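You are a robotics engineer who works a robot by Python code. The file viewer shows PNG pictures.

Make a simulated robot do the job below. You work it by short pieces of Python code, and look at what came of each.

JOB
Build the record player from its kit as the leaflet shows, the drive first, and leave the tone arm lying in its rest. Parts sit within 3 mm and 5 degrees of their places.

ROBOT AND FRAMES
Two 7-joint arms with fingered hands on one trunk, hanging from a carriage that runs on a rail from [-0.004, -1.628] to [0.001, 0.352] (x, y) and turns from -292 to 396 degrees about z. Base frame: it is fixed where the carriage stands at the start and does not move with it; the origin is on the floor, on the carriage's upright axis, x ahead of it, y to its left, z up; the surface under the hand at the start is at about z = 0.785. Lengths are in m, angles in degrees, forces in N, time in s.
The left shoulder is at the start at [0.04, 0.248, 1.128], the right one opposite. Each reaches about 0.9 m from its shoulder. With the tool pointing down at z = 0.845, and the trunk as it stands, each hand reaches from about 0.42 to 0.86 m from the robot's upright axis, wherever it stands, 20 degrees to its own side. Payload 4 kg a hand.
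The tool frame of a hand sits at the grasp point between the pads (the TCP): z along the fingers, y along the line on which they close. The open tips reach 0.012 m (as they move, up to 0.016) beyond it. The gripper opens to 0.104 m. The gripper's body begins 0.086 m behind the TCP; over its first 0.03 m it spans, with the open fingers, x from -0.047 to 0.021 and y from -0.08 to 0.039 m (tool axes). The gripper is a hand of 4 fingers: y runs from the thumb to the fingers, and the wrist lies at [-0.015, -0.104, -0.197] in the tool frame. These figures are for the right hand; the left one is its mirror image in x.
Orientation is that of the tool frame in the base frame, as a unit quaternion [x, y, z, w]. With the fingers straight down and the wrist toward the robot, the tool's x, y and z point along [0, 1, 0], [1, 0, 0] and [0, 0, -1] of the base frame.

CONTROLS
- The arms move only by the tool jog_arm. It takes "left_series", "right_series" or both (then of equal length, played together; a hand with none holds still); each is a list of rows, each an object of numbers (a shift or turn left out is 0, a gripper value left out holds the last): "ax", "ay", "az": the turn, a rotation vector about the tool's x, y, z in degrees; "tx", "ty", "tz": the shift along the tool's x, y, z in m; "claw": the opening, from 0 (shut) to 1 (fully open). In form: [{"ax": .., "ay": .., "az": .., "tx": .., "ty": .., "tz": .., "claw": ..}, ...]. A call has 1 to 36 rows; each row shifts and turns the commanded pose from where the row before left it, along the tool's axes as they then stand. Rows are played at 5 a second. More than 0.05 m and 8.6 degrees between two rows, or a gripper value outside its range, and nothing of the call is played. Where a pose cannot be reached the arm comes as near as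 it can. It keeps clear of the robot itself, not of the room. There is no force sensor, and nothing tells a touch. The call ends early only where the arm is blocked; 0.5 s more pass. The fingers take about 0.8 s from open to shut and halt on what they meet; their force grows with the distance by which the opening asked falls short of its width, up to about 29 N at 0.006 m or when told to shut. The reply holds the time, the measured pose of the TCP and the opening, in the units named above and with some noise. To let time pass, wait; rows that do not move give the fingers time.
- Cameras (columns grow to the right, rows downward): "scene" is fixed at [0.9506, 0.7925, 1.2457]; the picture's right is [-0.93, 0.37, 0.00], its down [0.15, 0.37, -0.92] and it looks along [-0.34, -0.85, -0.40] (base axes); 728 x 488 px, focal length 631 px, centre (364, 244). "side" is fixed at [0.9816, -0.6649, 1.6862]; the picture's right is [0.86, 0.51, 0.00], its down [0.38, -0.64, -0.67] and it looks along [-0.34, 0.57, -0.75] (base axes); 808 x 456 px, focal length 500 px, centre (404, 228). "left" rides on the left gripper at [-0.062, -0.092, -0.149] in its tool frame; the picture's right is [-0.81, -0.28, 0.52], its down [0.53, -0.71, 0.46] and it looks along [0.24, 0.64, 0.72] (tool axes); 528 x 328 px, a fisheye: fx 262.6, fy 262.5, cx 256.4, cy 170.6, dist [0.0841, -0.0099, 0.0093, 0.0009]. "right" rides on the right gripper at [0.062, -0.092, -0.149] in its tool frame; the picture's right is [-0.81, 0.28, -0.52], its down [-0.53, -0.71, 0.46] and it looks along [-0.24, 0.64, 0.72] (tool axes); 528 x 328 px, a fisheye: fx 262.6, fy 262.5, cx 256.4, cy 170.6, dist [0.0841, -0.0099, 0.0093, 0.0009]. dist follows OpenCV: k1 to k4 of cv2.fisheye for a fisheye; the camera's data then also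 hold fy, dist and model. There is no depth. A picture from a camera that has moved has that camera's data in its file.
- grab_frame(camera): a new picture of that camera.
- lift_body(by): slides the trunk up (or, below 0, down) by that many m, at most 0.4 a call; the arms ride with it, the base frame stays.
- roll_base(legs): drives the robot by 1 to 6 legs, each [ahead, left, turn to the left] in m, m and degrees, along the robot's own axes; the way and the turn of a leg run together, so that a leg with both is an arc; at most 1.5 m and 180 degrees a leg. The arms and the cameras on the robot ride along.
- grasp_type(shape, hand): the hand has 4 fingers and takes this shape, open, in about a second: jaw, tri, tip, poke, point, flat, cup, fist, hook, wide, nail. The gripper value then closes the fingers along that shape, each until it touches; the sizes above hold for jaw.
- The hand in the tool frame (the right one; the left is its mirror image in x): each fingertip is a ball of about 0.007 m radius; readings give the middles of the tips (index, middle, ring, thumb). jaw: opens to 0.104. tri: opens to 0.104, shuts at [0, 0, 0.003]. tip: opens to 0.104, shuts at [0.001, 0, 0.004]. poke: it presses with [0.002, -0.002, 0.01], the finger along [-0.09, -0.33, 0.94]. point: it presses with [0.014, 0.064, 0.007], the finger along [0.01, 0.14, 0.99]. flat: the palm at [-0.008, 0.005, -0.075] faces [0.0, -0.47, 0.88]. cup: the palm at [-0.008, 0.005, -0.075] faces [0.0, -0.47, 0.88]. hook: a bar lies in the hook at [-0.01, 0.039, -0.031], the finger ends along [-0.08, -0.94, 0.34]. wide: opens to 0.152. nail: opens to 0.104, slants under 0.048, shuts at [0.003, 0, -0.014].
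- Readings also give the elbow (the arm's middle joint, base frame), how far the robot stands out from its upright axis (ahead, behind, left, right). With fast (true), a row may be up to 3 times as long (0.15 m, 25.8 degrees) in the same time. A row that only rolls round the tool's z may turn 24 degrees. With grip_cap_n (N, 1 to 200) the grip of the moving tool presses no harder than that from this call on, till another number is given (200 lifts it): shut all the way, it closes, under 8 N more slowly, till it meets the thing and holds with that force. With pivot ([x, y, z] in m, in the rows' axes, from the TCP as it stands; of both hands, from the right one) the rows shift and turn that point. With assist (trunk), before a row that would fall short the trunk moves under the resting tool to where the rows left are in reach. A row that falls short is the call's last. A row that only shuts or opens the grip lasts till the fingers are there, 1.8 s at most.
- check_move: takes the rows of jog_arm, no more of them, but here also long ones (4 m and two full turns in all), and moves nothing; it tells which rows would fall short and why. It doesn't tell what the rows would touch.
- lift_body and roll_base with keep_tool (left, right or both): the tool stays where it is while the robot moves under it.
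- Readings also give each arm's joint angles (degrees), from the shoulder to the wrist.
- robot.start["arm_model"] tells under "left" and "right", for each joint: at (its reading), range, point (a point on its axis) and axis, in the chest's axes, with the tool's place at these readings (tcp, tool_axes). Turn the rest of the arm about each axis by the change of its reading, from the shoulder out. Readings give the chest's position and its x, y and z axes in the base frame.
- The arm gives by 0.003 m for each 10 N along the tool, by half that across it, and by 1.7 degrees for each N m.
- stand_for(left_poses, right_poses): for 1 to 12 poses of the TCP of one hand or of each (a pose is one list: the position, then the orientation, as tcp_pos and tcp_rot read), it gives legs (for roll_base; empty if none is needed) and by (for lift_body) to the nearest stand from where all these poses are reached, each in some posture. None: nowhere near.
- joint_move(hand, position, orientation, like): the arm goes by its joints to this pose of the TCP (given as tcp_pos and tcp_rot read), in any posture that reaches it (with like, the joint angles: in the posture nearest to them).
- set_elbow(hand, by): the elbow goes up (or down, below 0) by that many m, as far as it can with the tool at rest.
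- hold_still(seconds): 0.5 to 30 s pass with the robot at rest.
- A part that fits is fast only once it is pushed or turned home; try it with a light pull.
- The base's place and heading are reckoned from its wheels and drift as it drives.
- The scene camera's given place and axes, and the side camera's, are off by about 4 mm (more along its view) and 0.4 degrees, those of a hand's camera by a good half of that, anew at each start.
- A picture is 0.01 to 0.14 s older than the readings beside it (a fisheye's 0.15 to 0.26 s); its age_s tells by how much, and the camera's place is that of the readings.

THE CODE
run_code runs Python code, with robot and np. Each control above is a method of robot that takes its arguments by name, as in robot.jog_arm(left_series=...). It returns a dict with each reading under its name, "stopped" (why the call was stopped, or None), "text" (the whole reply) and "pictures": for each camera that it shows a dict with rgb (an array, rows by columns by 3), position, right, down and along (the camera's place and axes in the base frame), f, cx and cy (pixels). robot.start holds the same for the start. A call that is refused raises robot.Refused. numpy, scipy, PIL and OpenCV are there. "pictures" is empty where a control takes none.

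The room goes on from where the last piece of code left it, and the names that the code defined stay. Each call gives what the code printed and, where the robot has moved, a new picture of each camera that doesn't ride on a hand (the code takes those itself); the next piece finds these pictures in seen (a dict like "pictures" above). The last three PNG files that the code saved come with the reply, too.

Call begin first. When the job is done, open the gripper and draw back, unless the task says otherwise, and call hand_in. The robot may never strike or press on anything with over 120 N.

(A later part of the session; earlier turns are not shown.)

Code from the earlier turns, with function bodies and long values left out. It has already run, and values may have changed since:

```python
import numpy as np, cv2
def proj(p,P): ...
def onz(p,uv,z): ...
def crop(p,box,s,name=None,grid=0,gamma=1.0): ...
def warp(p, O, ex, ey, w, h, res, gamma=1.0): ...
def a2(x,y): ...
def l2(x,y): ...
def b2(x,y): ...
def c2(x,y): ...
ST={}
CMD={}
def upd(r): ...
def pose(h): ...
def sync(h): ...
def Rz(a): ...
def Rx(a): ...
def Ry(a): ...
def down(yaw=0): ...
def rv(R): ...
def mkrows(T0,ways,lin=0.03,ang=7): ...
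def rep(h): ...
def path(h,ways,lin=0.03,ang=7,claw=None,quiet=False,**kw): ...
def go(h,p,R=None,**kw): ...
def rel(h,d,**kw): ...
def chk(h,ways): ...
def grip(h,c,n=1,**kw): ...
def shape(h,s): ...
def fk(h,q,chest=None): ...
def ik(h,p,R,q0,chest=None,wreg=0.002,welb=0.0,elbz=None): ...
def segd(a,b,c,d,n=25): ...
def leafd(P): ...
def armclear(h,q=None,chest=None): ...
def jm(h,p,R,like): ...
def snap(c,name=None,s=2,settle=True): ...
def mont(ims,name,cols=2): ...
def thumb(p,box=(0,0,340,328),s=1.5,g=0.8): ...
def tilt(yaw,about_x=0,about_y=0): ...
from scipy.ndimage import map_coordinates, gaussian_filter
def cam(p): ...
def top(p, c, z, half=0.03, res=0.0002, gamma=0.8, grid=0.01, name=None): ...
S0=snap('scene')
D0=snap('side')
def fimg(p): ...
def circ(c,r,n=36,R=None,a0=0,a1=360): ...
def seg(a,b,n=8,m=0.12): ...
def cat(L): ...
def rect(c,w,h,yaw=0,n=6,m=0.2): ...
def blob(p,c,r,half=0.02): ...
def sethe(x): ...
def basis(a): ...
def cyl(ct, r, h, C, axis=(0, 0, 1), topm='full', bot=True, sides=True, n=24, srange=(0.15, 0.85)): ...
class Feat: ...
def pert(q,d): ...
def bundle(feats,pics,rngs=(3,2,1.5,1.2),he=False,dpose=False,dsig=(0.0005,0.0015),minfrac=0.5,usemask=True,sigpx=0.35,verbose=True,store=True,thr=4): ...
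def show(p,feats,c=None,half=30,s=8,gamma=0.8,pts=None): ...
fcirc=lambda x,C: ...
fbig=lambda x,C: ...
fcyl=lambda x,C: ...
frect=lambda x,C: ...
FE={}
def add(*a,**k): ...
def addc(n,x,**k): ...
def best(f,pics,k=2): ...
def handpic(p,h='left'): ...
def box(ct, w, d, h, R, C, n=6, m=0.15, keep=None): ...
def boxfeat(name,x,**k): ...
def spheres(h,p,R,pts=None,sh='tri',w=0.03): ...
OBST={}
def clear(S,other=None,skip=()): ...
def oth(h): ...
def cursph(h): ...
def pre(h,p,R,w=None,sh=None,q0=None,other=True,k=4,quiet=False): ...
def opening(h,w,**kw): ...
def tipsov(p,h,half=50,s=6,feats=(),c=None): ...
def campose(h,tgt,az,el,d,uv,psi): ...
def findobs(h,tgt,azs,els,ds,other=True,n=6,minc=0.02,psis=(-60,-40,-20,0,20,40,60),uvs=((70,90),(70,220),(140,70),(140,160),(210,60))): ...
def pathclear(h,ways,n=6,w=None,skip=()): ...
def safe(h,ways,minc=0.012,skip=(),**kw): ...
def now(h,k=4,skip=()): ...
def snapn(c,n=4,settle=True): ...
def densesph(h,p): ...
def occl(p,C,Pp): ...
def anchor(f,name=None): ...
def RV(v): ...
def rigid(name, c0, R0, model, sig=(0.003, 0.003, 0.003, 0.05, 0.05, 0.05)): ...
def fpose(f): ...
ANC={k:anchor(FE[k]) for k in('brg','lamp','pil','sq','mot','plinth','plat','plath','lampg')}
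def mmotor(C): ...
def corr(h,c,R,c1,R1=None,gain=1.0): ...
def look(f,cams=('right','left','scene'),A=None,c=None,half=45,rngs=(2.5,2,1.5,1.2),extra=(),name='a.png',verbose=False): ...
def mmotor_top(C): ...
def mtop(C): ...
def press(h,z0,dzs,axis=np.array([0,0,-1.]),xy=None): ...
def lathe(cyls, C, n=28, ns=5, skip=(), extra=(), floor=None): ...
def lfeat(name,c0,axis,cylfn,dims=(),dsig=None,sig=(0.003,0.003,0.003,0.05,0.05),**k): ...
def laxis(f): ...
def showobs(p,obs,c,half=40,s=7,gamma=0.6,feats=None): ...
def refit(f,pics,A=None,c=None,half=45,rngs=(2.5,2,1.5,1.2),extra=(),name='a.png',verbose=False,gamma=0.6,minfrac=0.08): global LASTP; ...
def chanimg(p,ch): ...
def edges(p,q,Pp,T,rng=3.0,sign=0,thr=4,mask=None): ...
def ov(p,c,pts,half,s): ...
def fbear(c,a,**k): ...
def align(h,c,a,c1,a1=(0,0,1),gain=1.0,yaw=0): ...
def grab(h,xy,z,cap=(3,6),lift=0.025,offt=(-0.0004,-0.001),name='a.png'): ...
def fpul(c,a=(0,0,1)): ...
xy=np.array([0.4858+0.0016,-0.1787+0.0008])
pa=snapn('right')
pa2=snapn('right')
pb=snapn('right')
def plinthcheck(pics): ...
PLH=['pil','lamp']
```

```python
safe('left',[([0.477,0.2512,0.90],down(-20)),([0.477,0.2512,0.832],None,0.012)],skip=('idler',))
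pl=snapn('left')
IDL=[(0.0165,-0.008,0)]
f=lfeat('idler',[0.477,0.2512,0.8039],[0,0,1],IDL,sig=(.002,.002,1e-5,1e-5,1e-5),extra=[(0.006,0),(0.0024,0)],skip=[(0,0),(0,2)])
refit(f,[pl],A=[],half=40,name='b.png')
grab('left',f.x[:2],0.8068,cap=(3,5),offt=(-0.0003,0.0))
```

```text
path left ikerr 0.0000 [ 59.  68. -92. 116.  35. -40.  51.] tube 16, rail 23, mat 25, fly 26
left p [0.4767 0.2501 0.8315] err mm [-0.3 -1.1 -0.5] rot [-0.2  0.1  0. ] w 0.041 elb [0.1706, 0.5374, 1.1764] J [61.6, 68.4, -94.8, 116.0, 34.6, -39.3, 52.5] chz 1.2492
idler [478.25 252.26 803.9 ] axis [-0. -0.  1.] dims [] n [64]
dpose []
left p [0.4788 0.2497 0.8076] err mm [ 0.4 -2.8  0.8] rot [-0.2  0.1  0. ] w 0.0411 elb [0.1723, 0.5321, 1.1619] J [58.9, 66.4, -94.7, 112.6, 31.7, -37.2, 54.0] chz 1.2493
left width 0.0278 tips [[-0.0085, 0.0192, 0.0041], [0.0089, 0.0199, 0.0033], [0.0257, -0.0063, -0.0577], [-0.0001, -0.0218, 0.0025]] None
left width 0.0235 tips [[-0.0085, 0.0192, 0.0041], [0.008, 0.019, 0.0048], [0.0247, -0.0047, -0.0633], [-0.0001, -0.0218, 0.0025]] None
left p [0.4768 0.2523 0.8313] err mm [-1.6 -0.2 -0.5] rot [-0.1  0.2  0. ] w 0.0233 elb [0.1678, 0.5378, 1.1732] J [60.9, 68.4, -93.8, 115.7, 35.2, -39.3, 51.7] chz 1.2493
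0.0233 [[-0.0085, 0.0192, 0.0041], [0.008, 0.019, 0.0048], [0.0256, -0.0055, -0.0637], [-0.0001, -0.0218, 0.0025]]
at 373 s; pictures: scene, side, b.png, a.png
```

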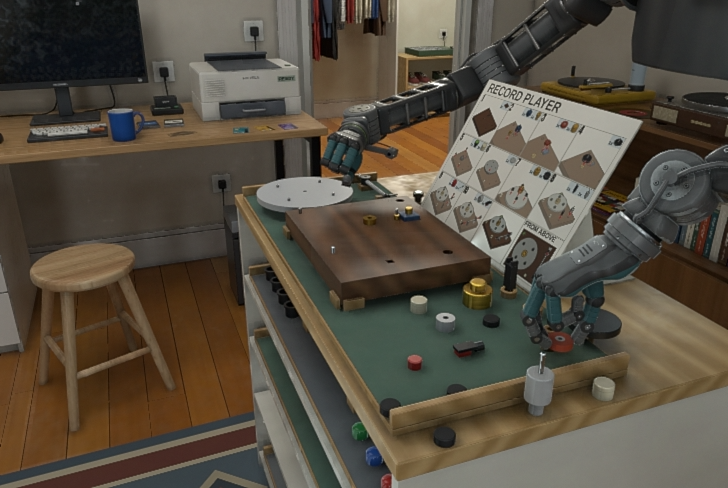

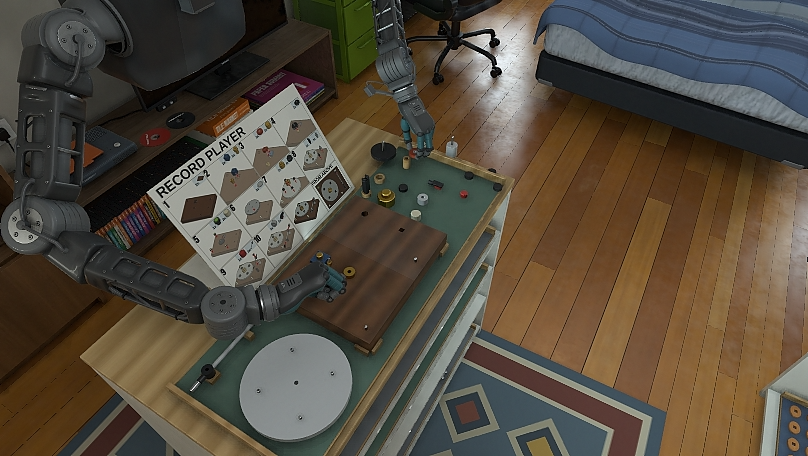

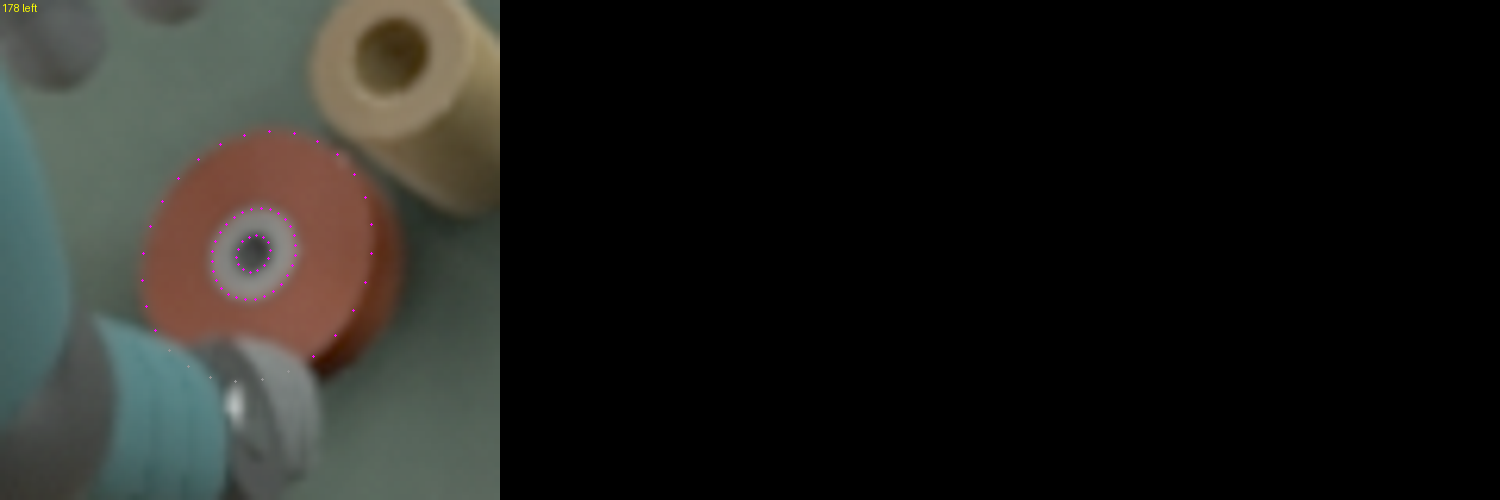

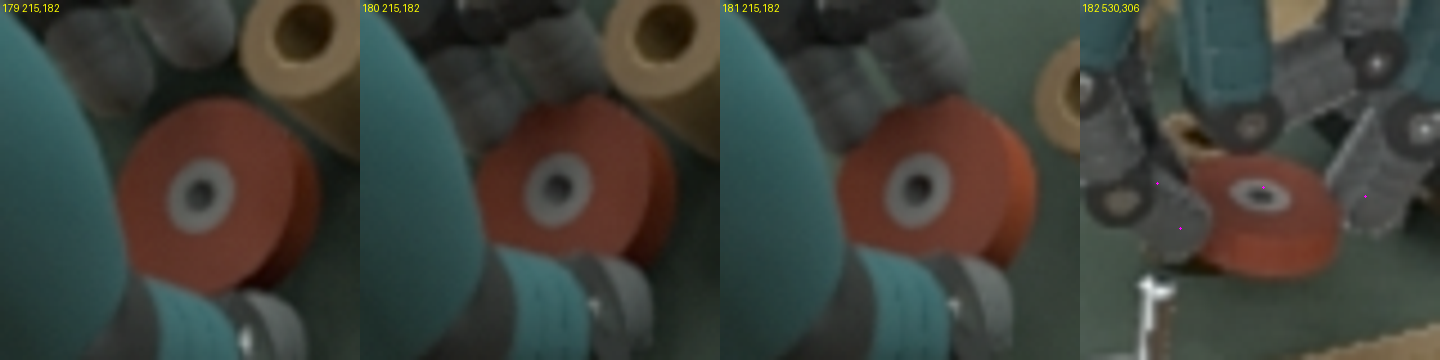

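```python
del OBST['idler']
PO=np.array([0.51037,-0.17883,0.859])
safe('left',[([0.478,0.2523,0.90],None,0.012),([0.51,0.0,0.90],down(-55)),([0.5115,-0.178,0.89],down(-68)),([0.5115,-0.178,0.875],None,0.004)],minc=0.008,skip=('post',))
def fidl(c,a=(0,0,1)):
    return lfeat('idler',c,a,lambda d:[(d[0],-d[1],0)],dims=[0.0165,0.008],dsig=[0.0001,0.0003],sig=(.002,.002,.002,.05,.05),extra=[(0.006,0),(0.0024,0)])
AA=[ANC[k] for k in('lamp','pil','sq','plinth','post','lampg','kpin1','kpin2','bearing')]
f=fidl([0.5103,-0.179,0.872]); look(f,half=42,c=PO+[0,0,0.003],rngs=(4,3,2,1.5,1.2),extra=[anchor(lfeat('s',PO,[0,0,1],[(0.002,-0.012,0)]))]);
```

```text
path left ikerr 0.0000 [ 71.   4. -94.  73.  70. -43.   5.] motor 10, pulley 16, tube 17, plinth 25
left p [ 0.5115 -0.1809  0.8745] err mm [ 0.  -2.9 -0.5] rot [-0.1 -0.1  0. ] w 0.0001 elb [0.3475, 0.238, 1.1455] J [72.1, 3.9, -94.9, 73.4, 71.1, -42.2, 5.3] chz 1.2488
idler [ 508.97 -179.16  873.26] axis [ 0.0224 -0.0759  0.9969] dims [16.53  7.92] n [11, 13]
dpose [('right', [1.0, 1.5, -0.3, 3.3, -0.9, 2.2]), ('left', [-1.0, -1.2, 1.1, -0.0, -0.1, 1.8])]
at 379 s; pictures: scene, side, a.png
```

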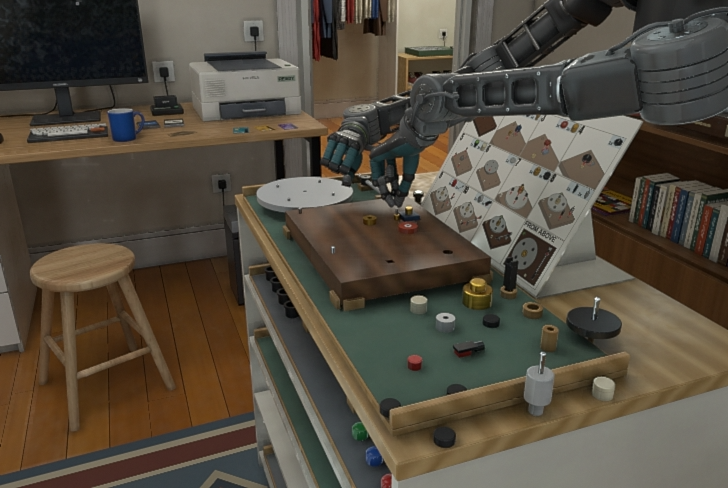

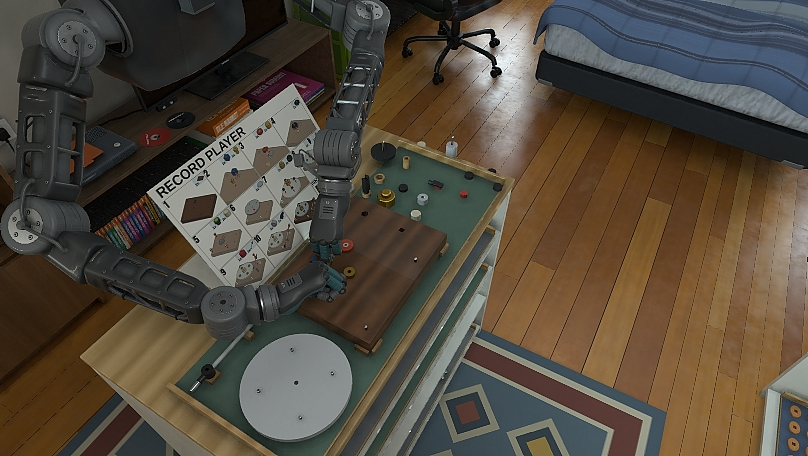

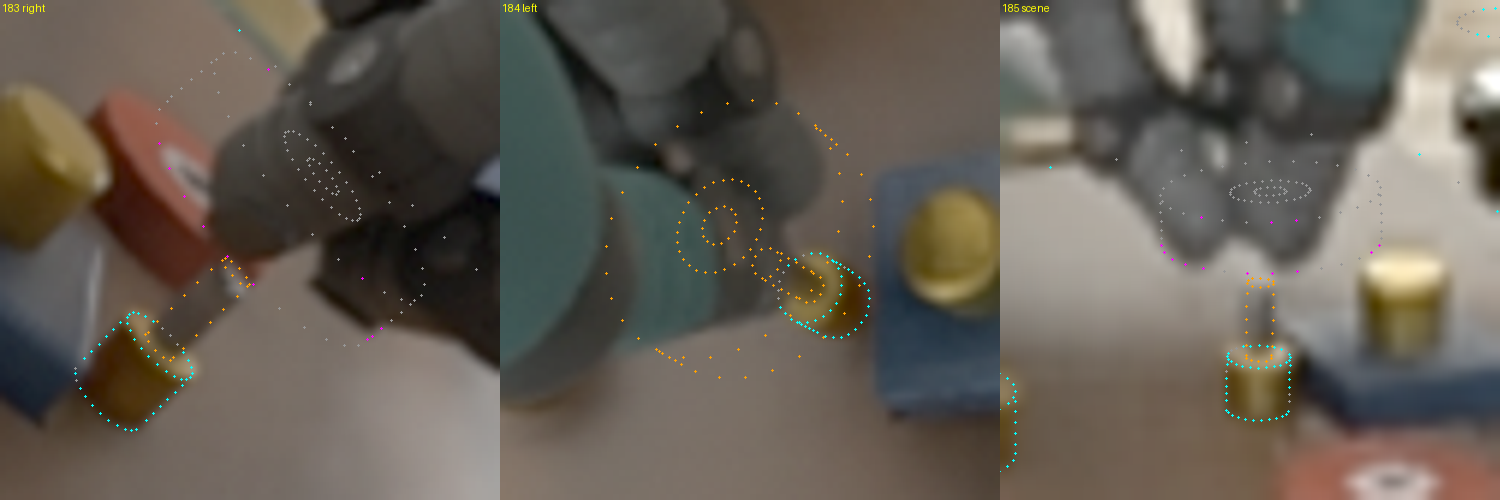

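```python
safe('left',[([0.512,-0.165,0.895],None,0.006),([0.515,-0.125,0.895],down(-30))],minc=0.008,skip=('post',))
shape('left','nail'); opening('left',0.043)
ps=snapn('scene'); q=cam(ps); c0=onz(q,(407,225),0.8465); print(c0)
f=fidl(c0); look(f,half=42,rngs=(5,4,3,2,1.5,1.2));
pr=LASTP[0]; tipsov(pr,'left',60,7).save('b.png')
```

```text
path left ikerr 0.0000 [ 71.  11. -93.  90.  39. -62.  60.] motor 13, pulley 14, plinth 28, bearing 30
left p [ 0.5143 -0.1259  0.8958] err mm [-0.7 -0.9  0.8] rot [-0.4  0.   0.4] w 0.0001 elb [0.347, 0.2786, 1.143] J [71.3, 10.7, -93.4, 90.0, 39.4, -61.8, 61.3] chz 1.2494
left nail 0.0936 [[-0.0007, 0.0535, 0.0041], [0.0092, -0.004, -0.0459], [0.0254, -0.0069, -0.0561], [0.0004, -0.0576, 0.0022]] None
left width 0.0444 tips [[-0.0011, 0.0297, -0.0143], [0.0093, -0.0031, -0.0469], [0.0257, -0.0083, -0.0555], [-0.001, -0.0302, -0.0151]] None
[ 0.5134 -0.1262  0.8465]
idler [ 515.05 -121.97  845.  ] axis [-0.0456  0.0068  0.9989] dims [16.57  7.83] n [56, 86, 58]
dpose [('right', [1.1, 1.5, -0.2, 3.3, -0.5, 2.3]), ('left', [-1.3, -0.8, 1.3, -2.3, -1.0, 3.3])]
at 387 s; pictures: scene, side, a.png, b.png
```

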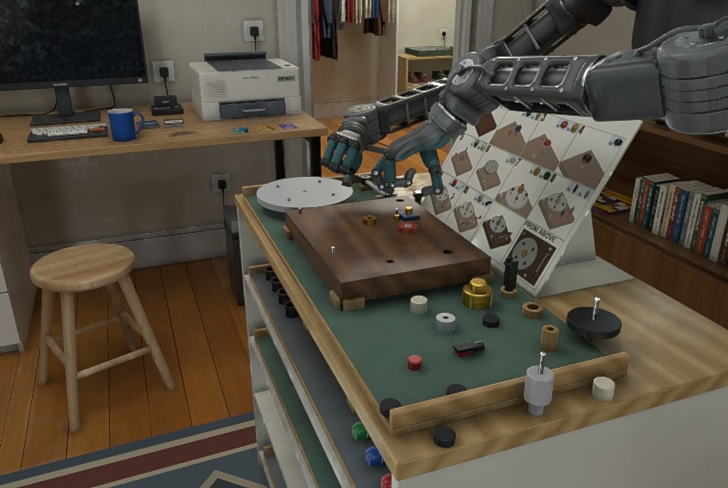

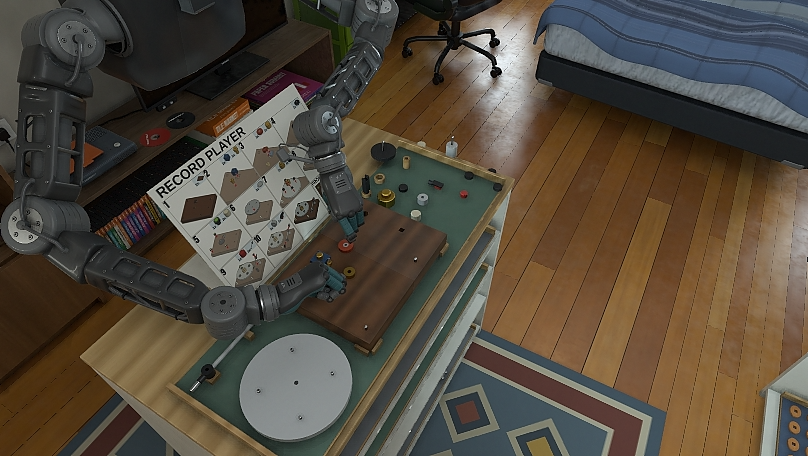

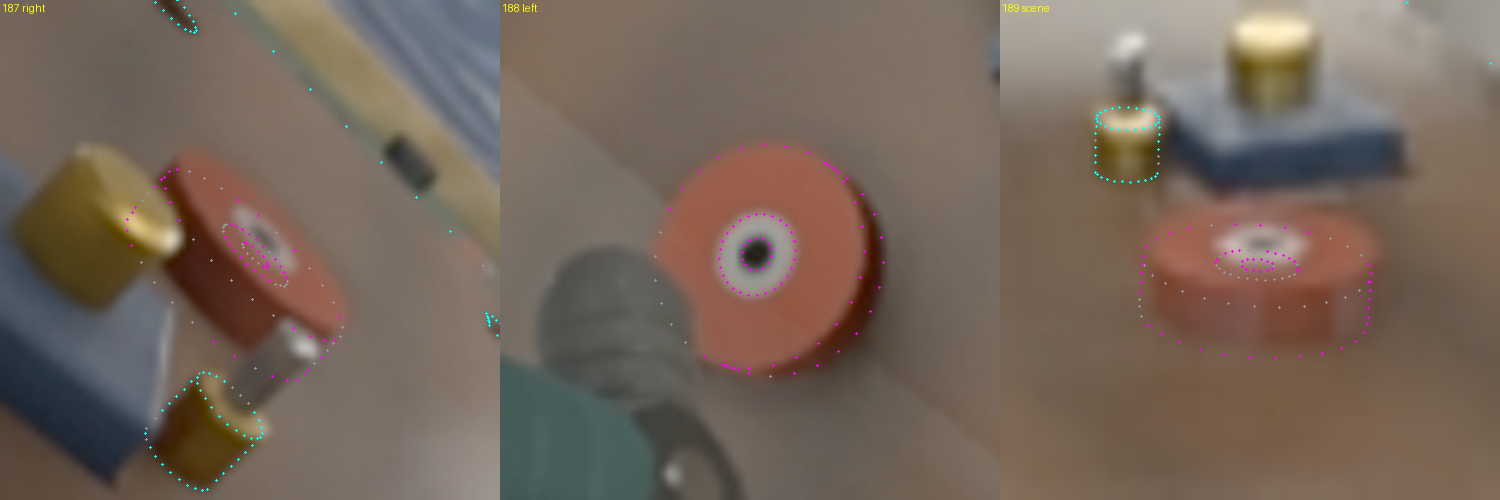

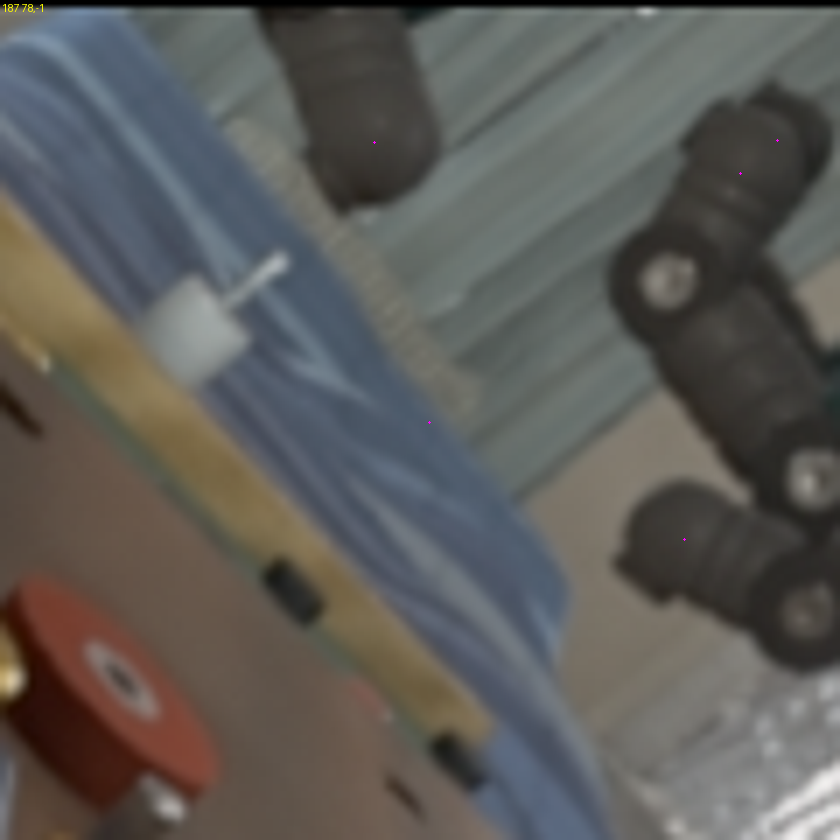

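```python
f=lfeat('idler',[0.5155,-0.124,0.8468],[0,0,1],IDL,sig=(.003,.003,.001,1e-5,1e-5),extra=[(0.006,0),(0.0024,0)],skip=[(0,0),(0,2)])
refit(f,LASTP,half=42,name=None)
xy=f.x[:2]+[0.0012,0.0008]+Rz(-10)[:2,:2]@[0,0.0012]
path('left',[(np.r_[xy,0.88],down(-10)),(np.r_[xy,0.845],None,0.006)])
ims=[]
for z in(0.837,0.834,0.832,0.830):
    press('left',z,[0]); ims.append(show(snapn('right',2),[],c=f.x[:3],half=60,s=4,gamma=0.55))
mont(ims,'a.png',2); tipsov(snapn('left'),'left',60,6).save('b.png')
```

```text
idler [ 514.06 -122.09  847.48] axis [-0. -0.  1.] dims [] n [69, 64, 58]
dpose [('right', [1.0, 1.5, -0.2, 3.0, -0.9, 2.6]), ('left', [-1.2, -0.8, 1.5, -1.0, 0.0, 2.3])]
left p [ 0.5144 -0.1223  0.8455] err mm [-1.1 -2.2  0.5] rot [-0.5 -0.1 -0.2] w 0.0444 elb [0.3364, 0.2487, 1.1169] J [66.2, 5.6, -95.8, 84.1, 29.8, -70.7, 81.3] chz 1.2502
dz 0.0 err [ 0.9 -2.3  1.6] fk [ 0.1 -0.4  1.1] rot [-0.4 -0.  -0.2] tips [[-1.1, 29.7, -14.3], [9.3, -3.1, -46.9], [-1.0, -30.2, -15.1]] w 0.0444
dz 0.0 err [-1.2 -2.6  0.8] fk [-0.2 -0.9  1.2] rot [-0.3  0.  -0.4] tips [[-1.1, 29.7, -14.3], [9.3, -3.1, -46.9], [-1.0, -30.2, -15.1]] w 0.0444
dz 0.0 err [-0.5 -2.4  1.5] fk [-0.5 -1.6  1.1] rot [-0.4 -0.  -0.3] tips [[-1.1, 29.7, -14.3], [9.3, -3.1, -46.9], [-1.0, -30.2, -15.1]] w 0.0442
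dz 0.0 err [-1.1 -2.8  2. ] fk [-0.7 -1.2  2.1] rot [-0.5  0.  -0.3] tips [[-1.1, 29.7, -14.3], [9.3, -3.1, -46.9], [-1.0, -30.2, -15.1]] w 0.0441
at 397 s; pictures: scene, side, a.png, b.png
```

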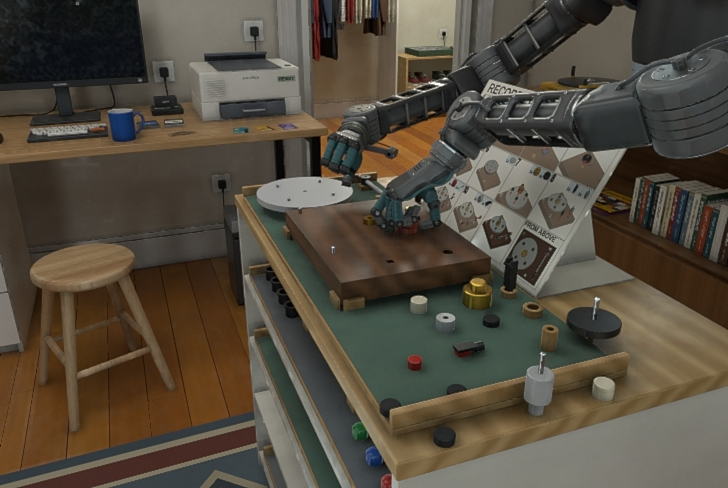

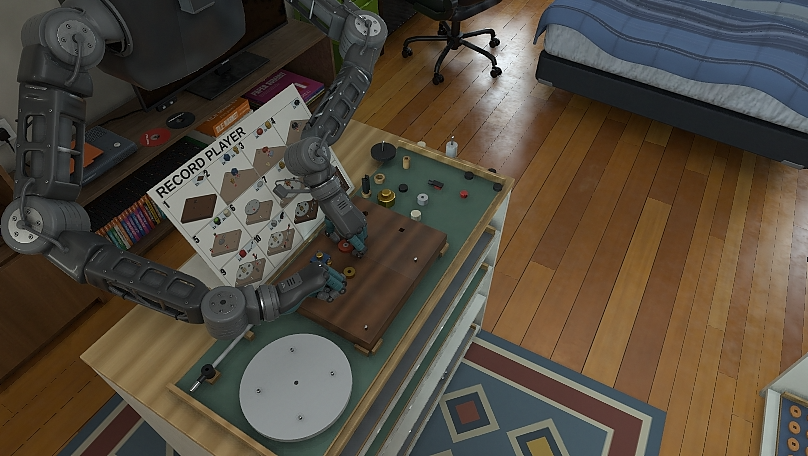

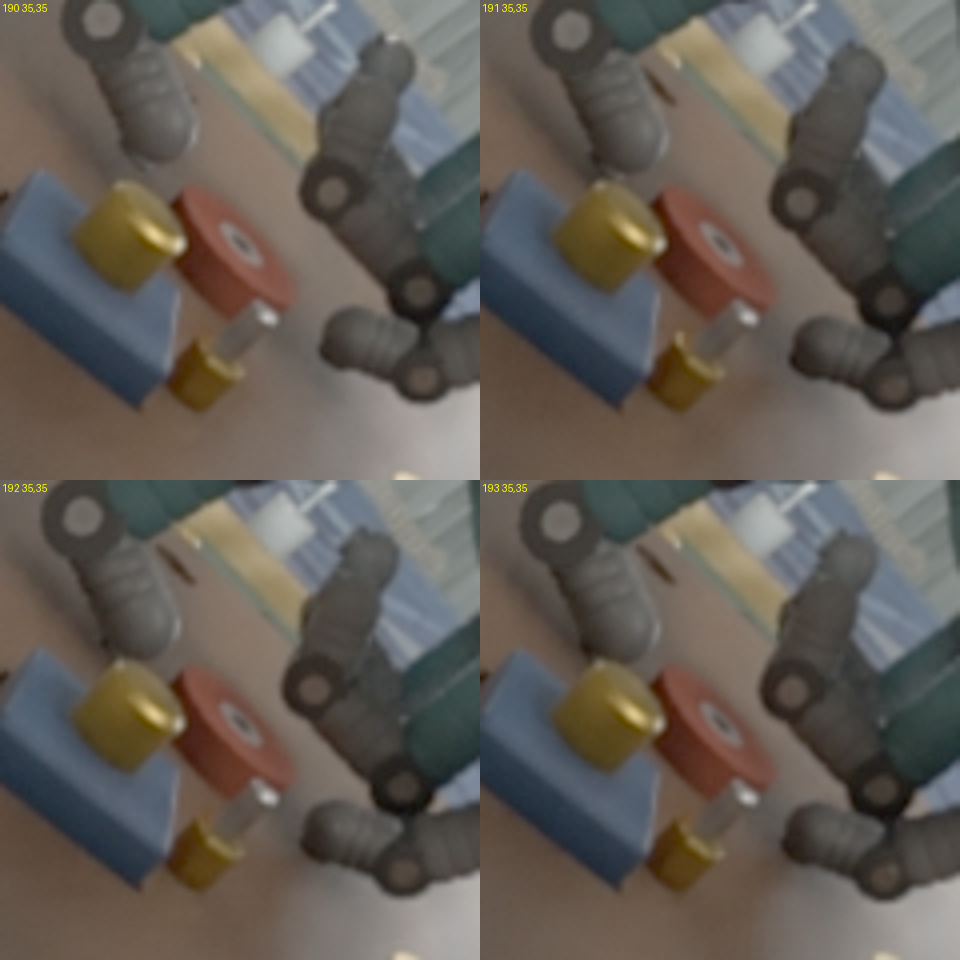

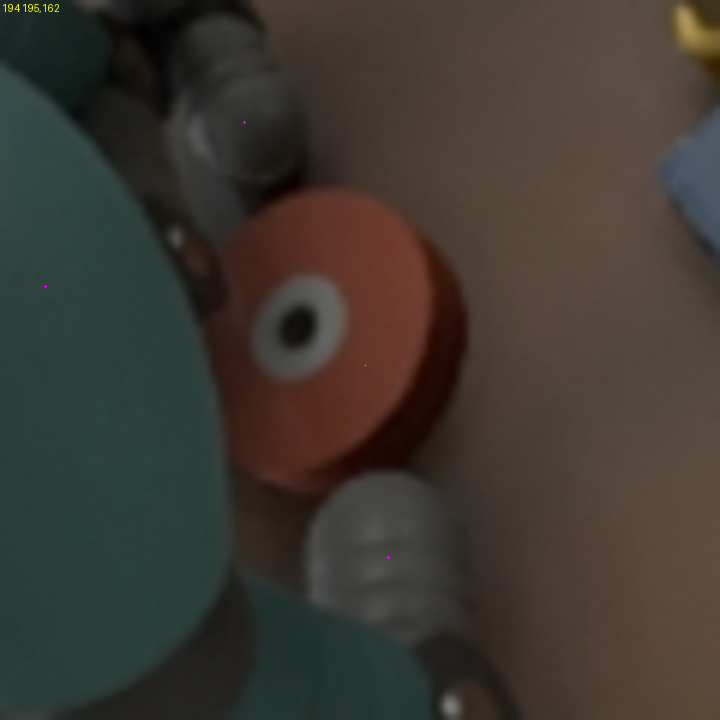

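```python
press('left',0.829,[0])
grip('left',0,n=3,grip_cap_n=5)
ims=[show(snapn('right',2),[],c=f.x[:3],half=45,s=5,gamma=0.55)]; iml=[show(snapn('left',2,False),[],c=CMD['left'][0]+[0,0,0.014],half=45,s=5,gamma=0.55)]
rel('left',[0,0,0.009],lin=0.005)
for i in range(2):
    ims.append(show(snapn('right',2),[],c=f.x[:3],half=45,s=5,gamma=0.55)); iml.append(show(snapn('left',2,False),[],c=CMD['left'][0]+[0,0,0.014],half=45,s=5,gamma=0.55)); print(ST['left_width'],ST['left_fingertips'])
    if i==0: upd(robot.hold_still(seconds=6))
mont(ims+iml,'a.png',3)
```

```text
dz 0.0 err [-0.7 -3.2  3. ] fk [ 0.1 -1.7  3.6] rot [-0.3 -0.1 -0.1] tips [[-1.1, 29.7, -14.3], [9.3, -3.1, -46.9], [-0.8, -29.3, -15.2]] w 0.0435
left width 0.0302 tips [[-0.0021, 0.0208, -0.0143], [0.0092, -0.0033, -0.0477], [0.0252, -0.007, -0.0566], [-0.0017, -0.0238, -0.0151]] None
left p [ 0.5153 -0.1235  0.8384] err mm [-0.2 -3.4  0.4] rot [-0.2 -0.1 -0.1] w 0.0282 elb [0.3341, 0.2473, 1.1128] J [65.3, 5.3, -95.7, 83.1, 28.9, -70.1, 81.1] chz 1.2502
0.0282 [[-0.0022, 0.0208, -0.0141], [0.0095, -0.0023, -0.0561], [0.0256, -0.0053, -0.0645], [-0.0019, -0.0214, -0.0152]]
0.0282 [[-0.0022, 0.0208, -0.0141], [0.0095, -0.0023, -0.0561], [0.0256, -0.0053, -0.0645], [-0.0019, -0.0214, -0.0152]]
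at 408 s; pictures: scene, side, a.png
```

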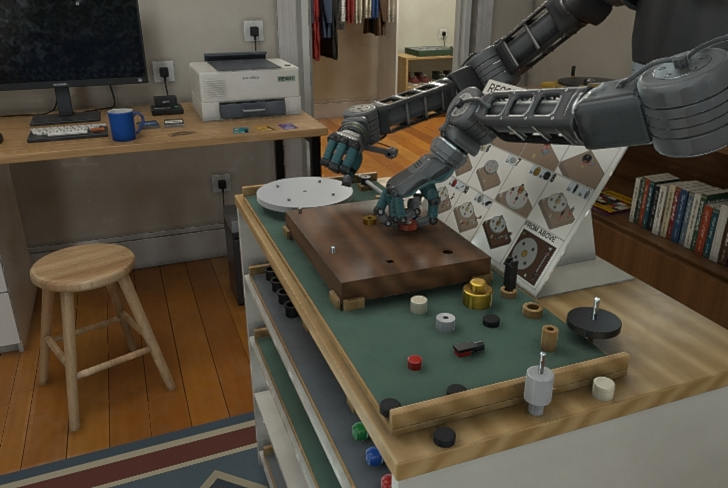

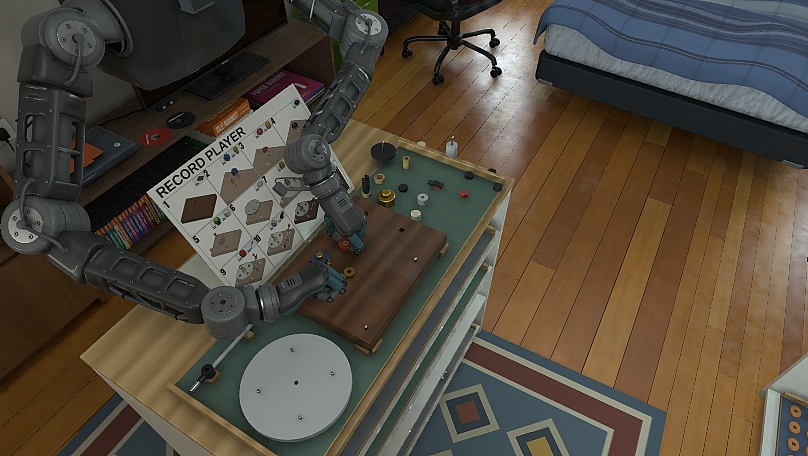

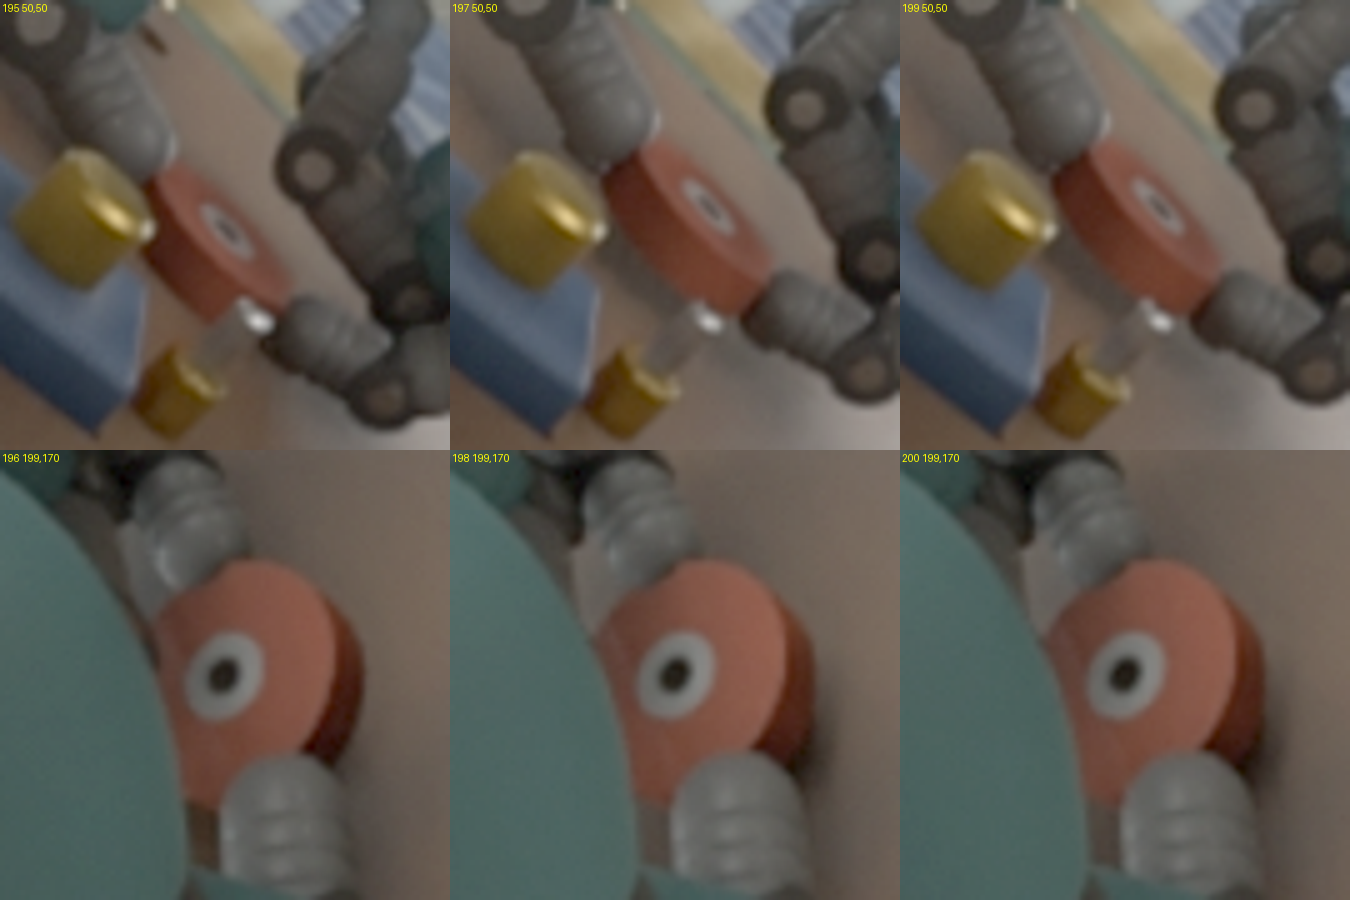

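```python
src=open('lib8.py').read().replace('0.432','0.423').replace("OBST={}","")
src=src.replace("    else:\n        xs=","""    elif sh=='nail':
        y=w/2+0.007
        ln([0.002,y,-0.0145],[0.002,y+0.018,-0.020],0.0085,3); ln([0.002,y+0.018,-0.020],[0.002,y*0.7+0.038,-0.045],0.0095,3); ln([0.002,y*0.7+0.038,-0.045],[0.002,0.025,-0.08],0.01,4)
        ln([0.002,-y,-0.015],[0.002,-y-0.024,-0.016],0.009,4); ln([0.002,-y-0.024,-0.016],[0,-y*0.6-0.04,-0.05],0.011,3); ln([0,-y*0.6-0.04,-0.05],[0,-0.04,-0.085],0.016,3)
        for x in(-0.009,-0.025): ln([x,0.025,-0.032],[x,0.0,-0.036],0.010,3)
    else:
        xs=""").replace("('fist','tri','tip')","('fist','tri','tip','nail')")
open('lib8b.py','w').write(src); exec(src)
s10=open('lib10.py').read(); s10=s10[s10.index('def densesph'):s10.index('def occl')]
s10=s10.replace("    else:\n        ln([0,0.01","""    elif sh=='nail':
        t=tips[0]; a=t+[0,0.018,-0.006]; b=np.array([t[0],t[1]*0.7+0.036,-0.045]); ln(t,a,0.0082,0.0095); ln(a,b,0.009,0.0105); ln(b,[t[0],0.025,-0.08],0.0105,0.0105)
        for t in tips[1:3]:
            ln([t[0],0.028,-0.08],[t[0],0.028,-0.034],0.0105,0.0105); ln([t[0],0.028,-0.034],[t[0],0.002,-0.038],0.01,0.01); ln([t[0],0.002,-0.038],t,0.01,0.008)
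        t=tips[3]; a=t+[0,-0.024,-0.002]; b=np.array([0,t[1]*0.6-0.038,-0.047]); ln(t,a,0.0085,0.0105); ln(a,b,0.0105,0.0115); ln(b,[-0.004*sx,-0.04,-0.085],0.013,0.022)
    else:
        ln([0,0.01""")
open('lib10b.py','w').write(s10); exec(s10)
def fidl(c,a=(0,0,1)):
    return lfeat('idler',c,a,lambda d:[(d[0],-d[1],0)],dims=[0.0165,0.0088],dsig=[0.0001,0.0003],sig=(.002,.002,.002,.05,.05),extra=[(0.006,0),(0.0024,0)])
Rn=down(-72); tp=np.r_[PO[:2]+[0.001,0.001]-(Rn@np.array([-0.002,-0.0005,0]))[:2],0.857]
safe('left',[(np.r_[CMD['left'][0][:2],0.862],None),(np.r_[tp[:2],0.862],Rn),(tp,None,0.003)],minc=0.004,lin=0.005,ang=3,skip=('post','plinth'))
f=fidl([PO[0],PO[1],0.873]); look(f,half=42,c=PO+[0,0,0.003],rngs=(4,3,2,1.5,1.2),extra=[anchor(lfeat('s',PO,[0,0,1],[(0.002,-0.012,0)]))]);
```

```text
path left ikerr 0.0000 [ 69.   3. -94.  69.  75. -42.  -5.] motor 10, pulley 17, bearing 25, other 27
left p [ 0.5124 -0.1787  0.8575] err mm [-1.  -1.   0.5] rot [-0.   0.1  0.1] w 0.0285 elb [0.3492, 0.2333, 1.1446] J [71.3, 2.6, -96.3, 69.1, 77.4, -40.1, -4.2] chz 1.25
idler [ 510.21 -178.63  872.79] axis [-0.0019  0.0054  1.    ] dims [16.57  8.55] n [43, 28, 62]
dpose [('right', [1.0, 1.5, -0.2, 3.0, -1.3, 2.5]), ('left', [0.3, -0.5, 0.8, 0.8, 3.6, -3.3])]
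at 414 s; pictures: scene, side, a.png
```

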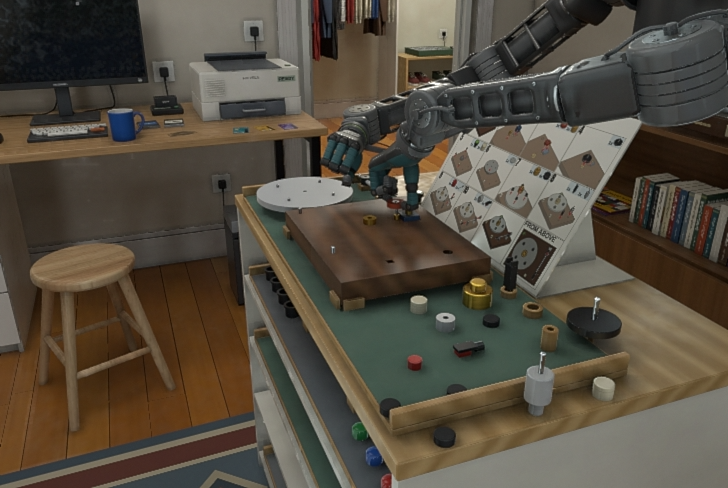

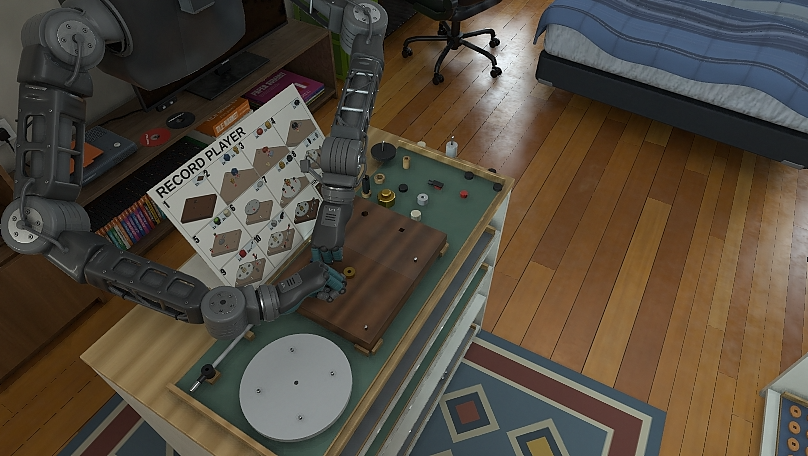

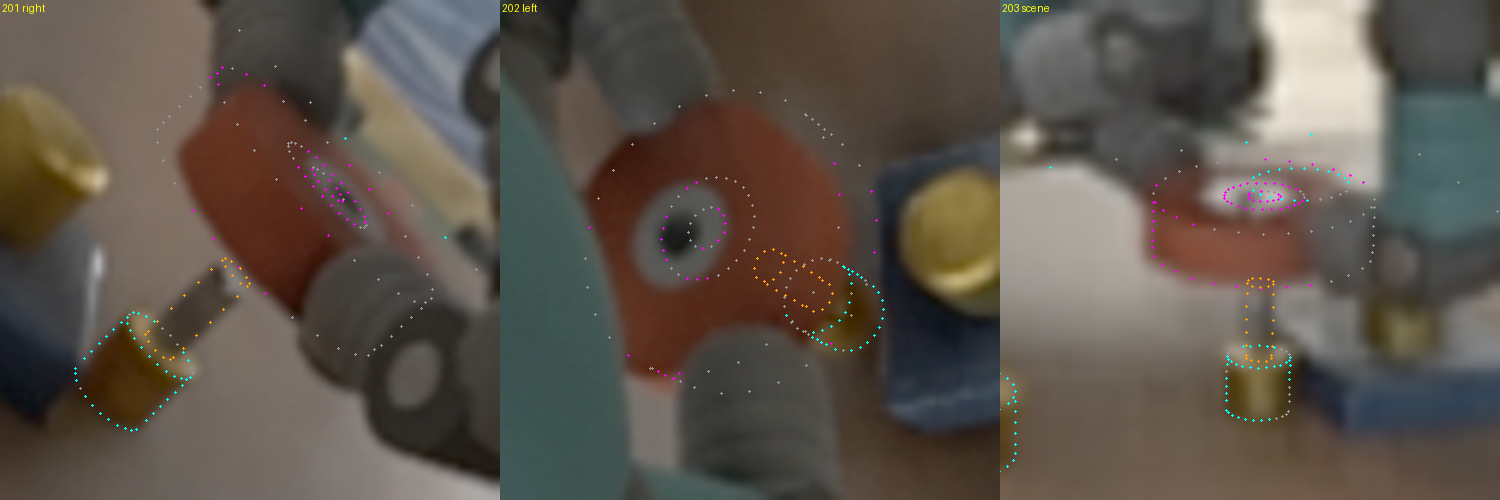

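```python
lib13=r'''
def coarse(f,pics,rng=(0.005,0.005,0.003),step=0.0007):
    g=np.meshgrid(*[np.arange(-np.floor(r/step),np.floor(r/step)+0.1)*step for r in rng],indexing='ij'); D=np.stack([a.ravel() for a in g],1); sc=np.zeros(len(D))
    for p in pics:
        q=cam(p); Pp,T=f.fn(f.x,q['position']); ok=T.any(1)&~occl(p,q['position'],Pp)
        if ok.sum()<5: continue
        Pp=Pp[ok]; T=T[ok]; uv=proj(q,Pp); t=proj(q,Pp+T*1e-4)-uv; t/=np.linalg.norm(t,axis=1,keepdims=True); n=np.stack([t[:,1],-t[:,0]],1)
        F=chanimg(p,f.sign) if isinstance(f.sign,str) else fimg(p); U=proj(q,Pp[None]+D[:,None]); G=0
        for k in range(3):
            a=map_coordinates(F[k],[U[...,1]+0.7*n[:,1],U[...,0]+0.7*n[:,0]],order=1,mode='nearest'); b=map_coordinates(F[k],[U[...,1]-0.7*n[:,1],U[...,0]-0.7*n[:,0]],order=1,mode='nearest'); G=G+(a-b)**2
        G=np.sqrt(G/3); sc+=(G/(G+10)).sum(1)*(1 if p['cam'] in('left','right') else 0.5)
    i=np.argmax(sc); f.x[:3]+=D[i]; f.x0[:3]+=D[i]; return D[i]
def refit(f,pics,A=None,c=None,half=45,rngs=(2,1.5,1.2),extra=(),name='a.png',verbose=False,gamma=0.6,minfrac=0.08,cr=None):
    global LASTP
    LASTP=pics; A=AA if A is None else A; fs=f if isinstance(f,list) else [f]
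    if A: bundle(A,pics,rngs=(3,2,1.5),dpose=True,minfrac=0.15,thr=2.5,verbose=False)
    if cr is not None: print('coarse',np.round(coarse(fs[0],pics,cr)*1000,1))
    obs=bundle(fs+A,pics,rngs=rngs,dpose=bool(A),minfrac=minfrac,thr=2.5,verbose=verbose)
    for g in fs: print(g.name,np.round(g.x[:3]*1000,2),('axis %s dims %s'%(laxis(g),np.round(g.x[5:]*1000,2))) if hasattr(g,'B') else 'rot %s'%np.round(np.degrees(g.x[3:6]),2),'n',[int(o[4].sum()) for o in obs if o[1] is g])
    print('dpose',[(p['cam'],np.round(p['dpose']*1000,1).tolist()) for p in pics if 'dpose' in p])
    cc=fs[0].x[:3] if c is None else c
    if name: mont([showobs(p,obs,cc,half if p['cam'] in('left','right') else half//2,(500/2/half) if p['cam'] in('left','right') else 500/2/(half//2),gamma=gamma,feats=list(extra)+fs) for p in pics],name,3)
    return obs
def look(f,cams=('right','left','scene'),**k):
    return refit(f,[snapn(cm,settle=(i==0)) for i,cm in enumerate(cams)],**k)
CR=(0.005,0.005,0.003)
'''
open('lib13.py','w').write(lib13); exec(lib13)
AA=[ANC[k] for k in('lamp','pil','sq','plinth','lampg','kpin1','kpin2','bearing')]
PIN=anchor(lfeat('s',PO,[0,0,1],[(0.002,-0.012,0)]))
f=fidl([PO[0],PO[1],0.873]); refit(f,LASTP,half=42,c=PO+[0,0,0.003],cr=CR,extra=[PIN,ANC['post']]);
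```

```text
coarse [2.8 0.7 0. ]
idler [ 513.03 -178.02  873.13] axis [-0.0139 -0.0066  0.9999] dims [16.36  8.84] n [52, 69, 68]
dpose [('right', [1.1, 1.5, -0.2, 2.7, -0.4, 2.6]), ('left', [-0.5, 0.1, 1.1, -0.4, 2.8, -1.2])]
at 414 s; pictures: a.png
```

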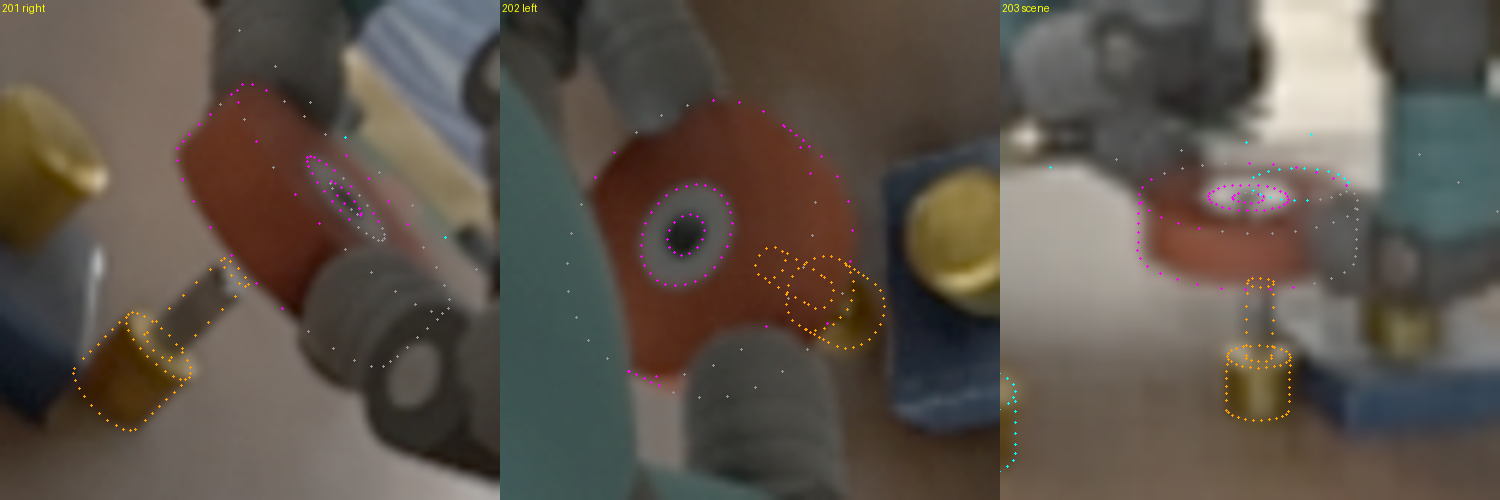

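```python
a=laxis(f); cb=f.x[:3]-a*0.0088
go('left',*align('left',cb,a,PO+[0,0,0.0018],gain=0.5),lin=0.002)
f=fidl([PO[0],PO[1],0.8696]); look(f,half=42,c=PO+[0,0,0.003],cr=(0.002,0.002,0.002),extra=[PIN,ANC['post']]);
```

```text
left p [ 0.5109 -0.1808  0.8534] err mm [ 0.3 -2.2 -0.1] rot [-0.3 -0.1  0.1] w 0.0285 elb [0.3476, 0.2323, 1.139] J [70.8, 2.8, -96.3, 69.4, 77.1, -39.6, -4.0] chz 1.25
coarse [0. 0. 0.]
idler [ 510.5  -178.74  869.94] axis [-0.0149  0.0017  0.9999] dims [16.38  8.83] n [52, 71, 66]
dpose [('right', [1.1, 1.5, -0.1, 2.8, -0.5, 2.4]), ('left', [-0.5, 0.4, 1.9, -1.2, 1.8, 0.7])]
at 416 s; pictures: scene, side, a.png
```

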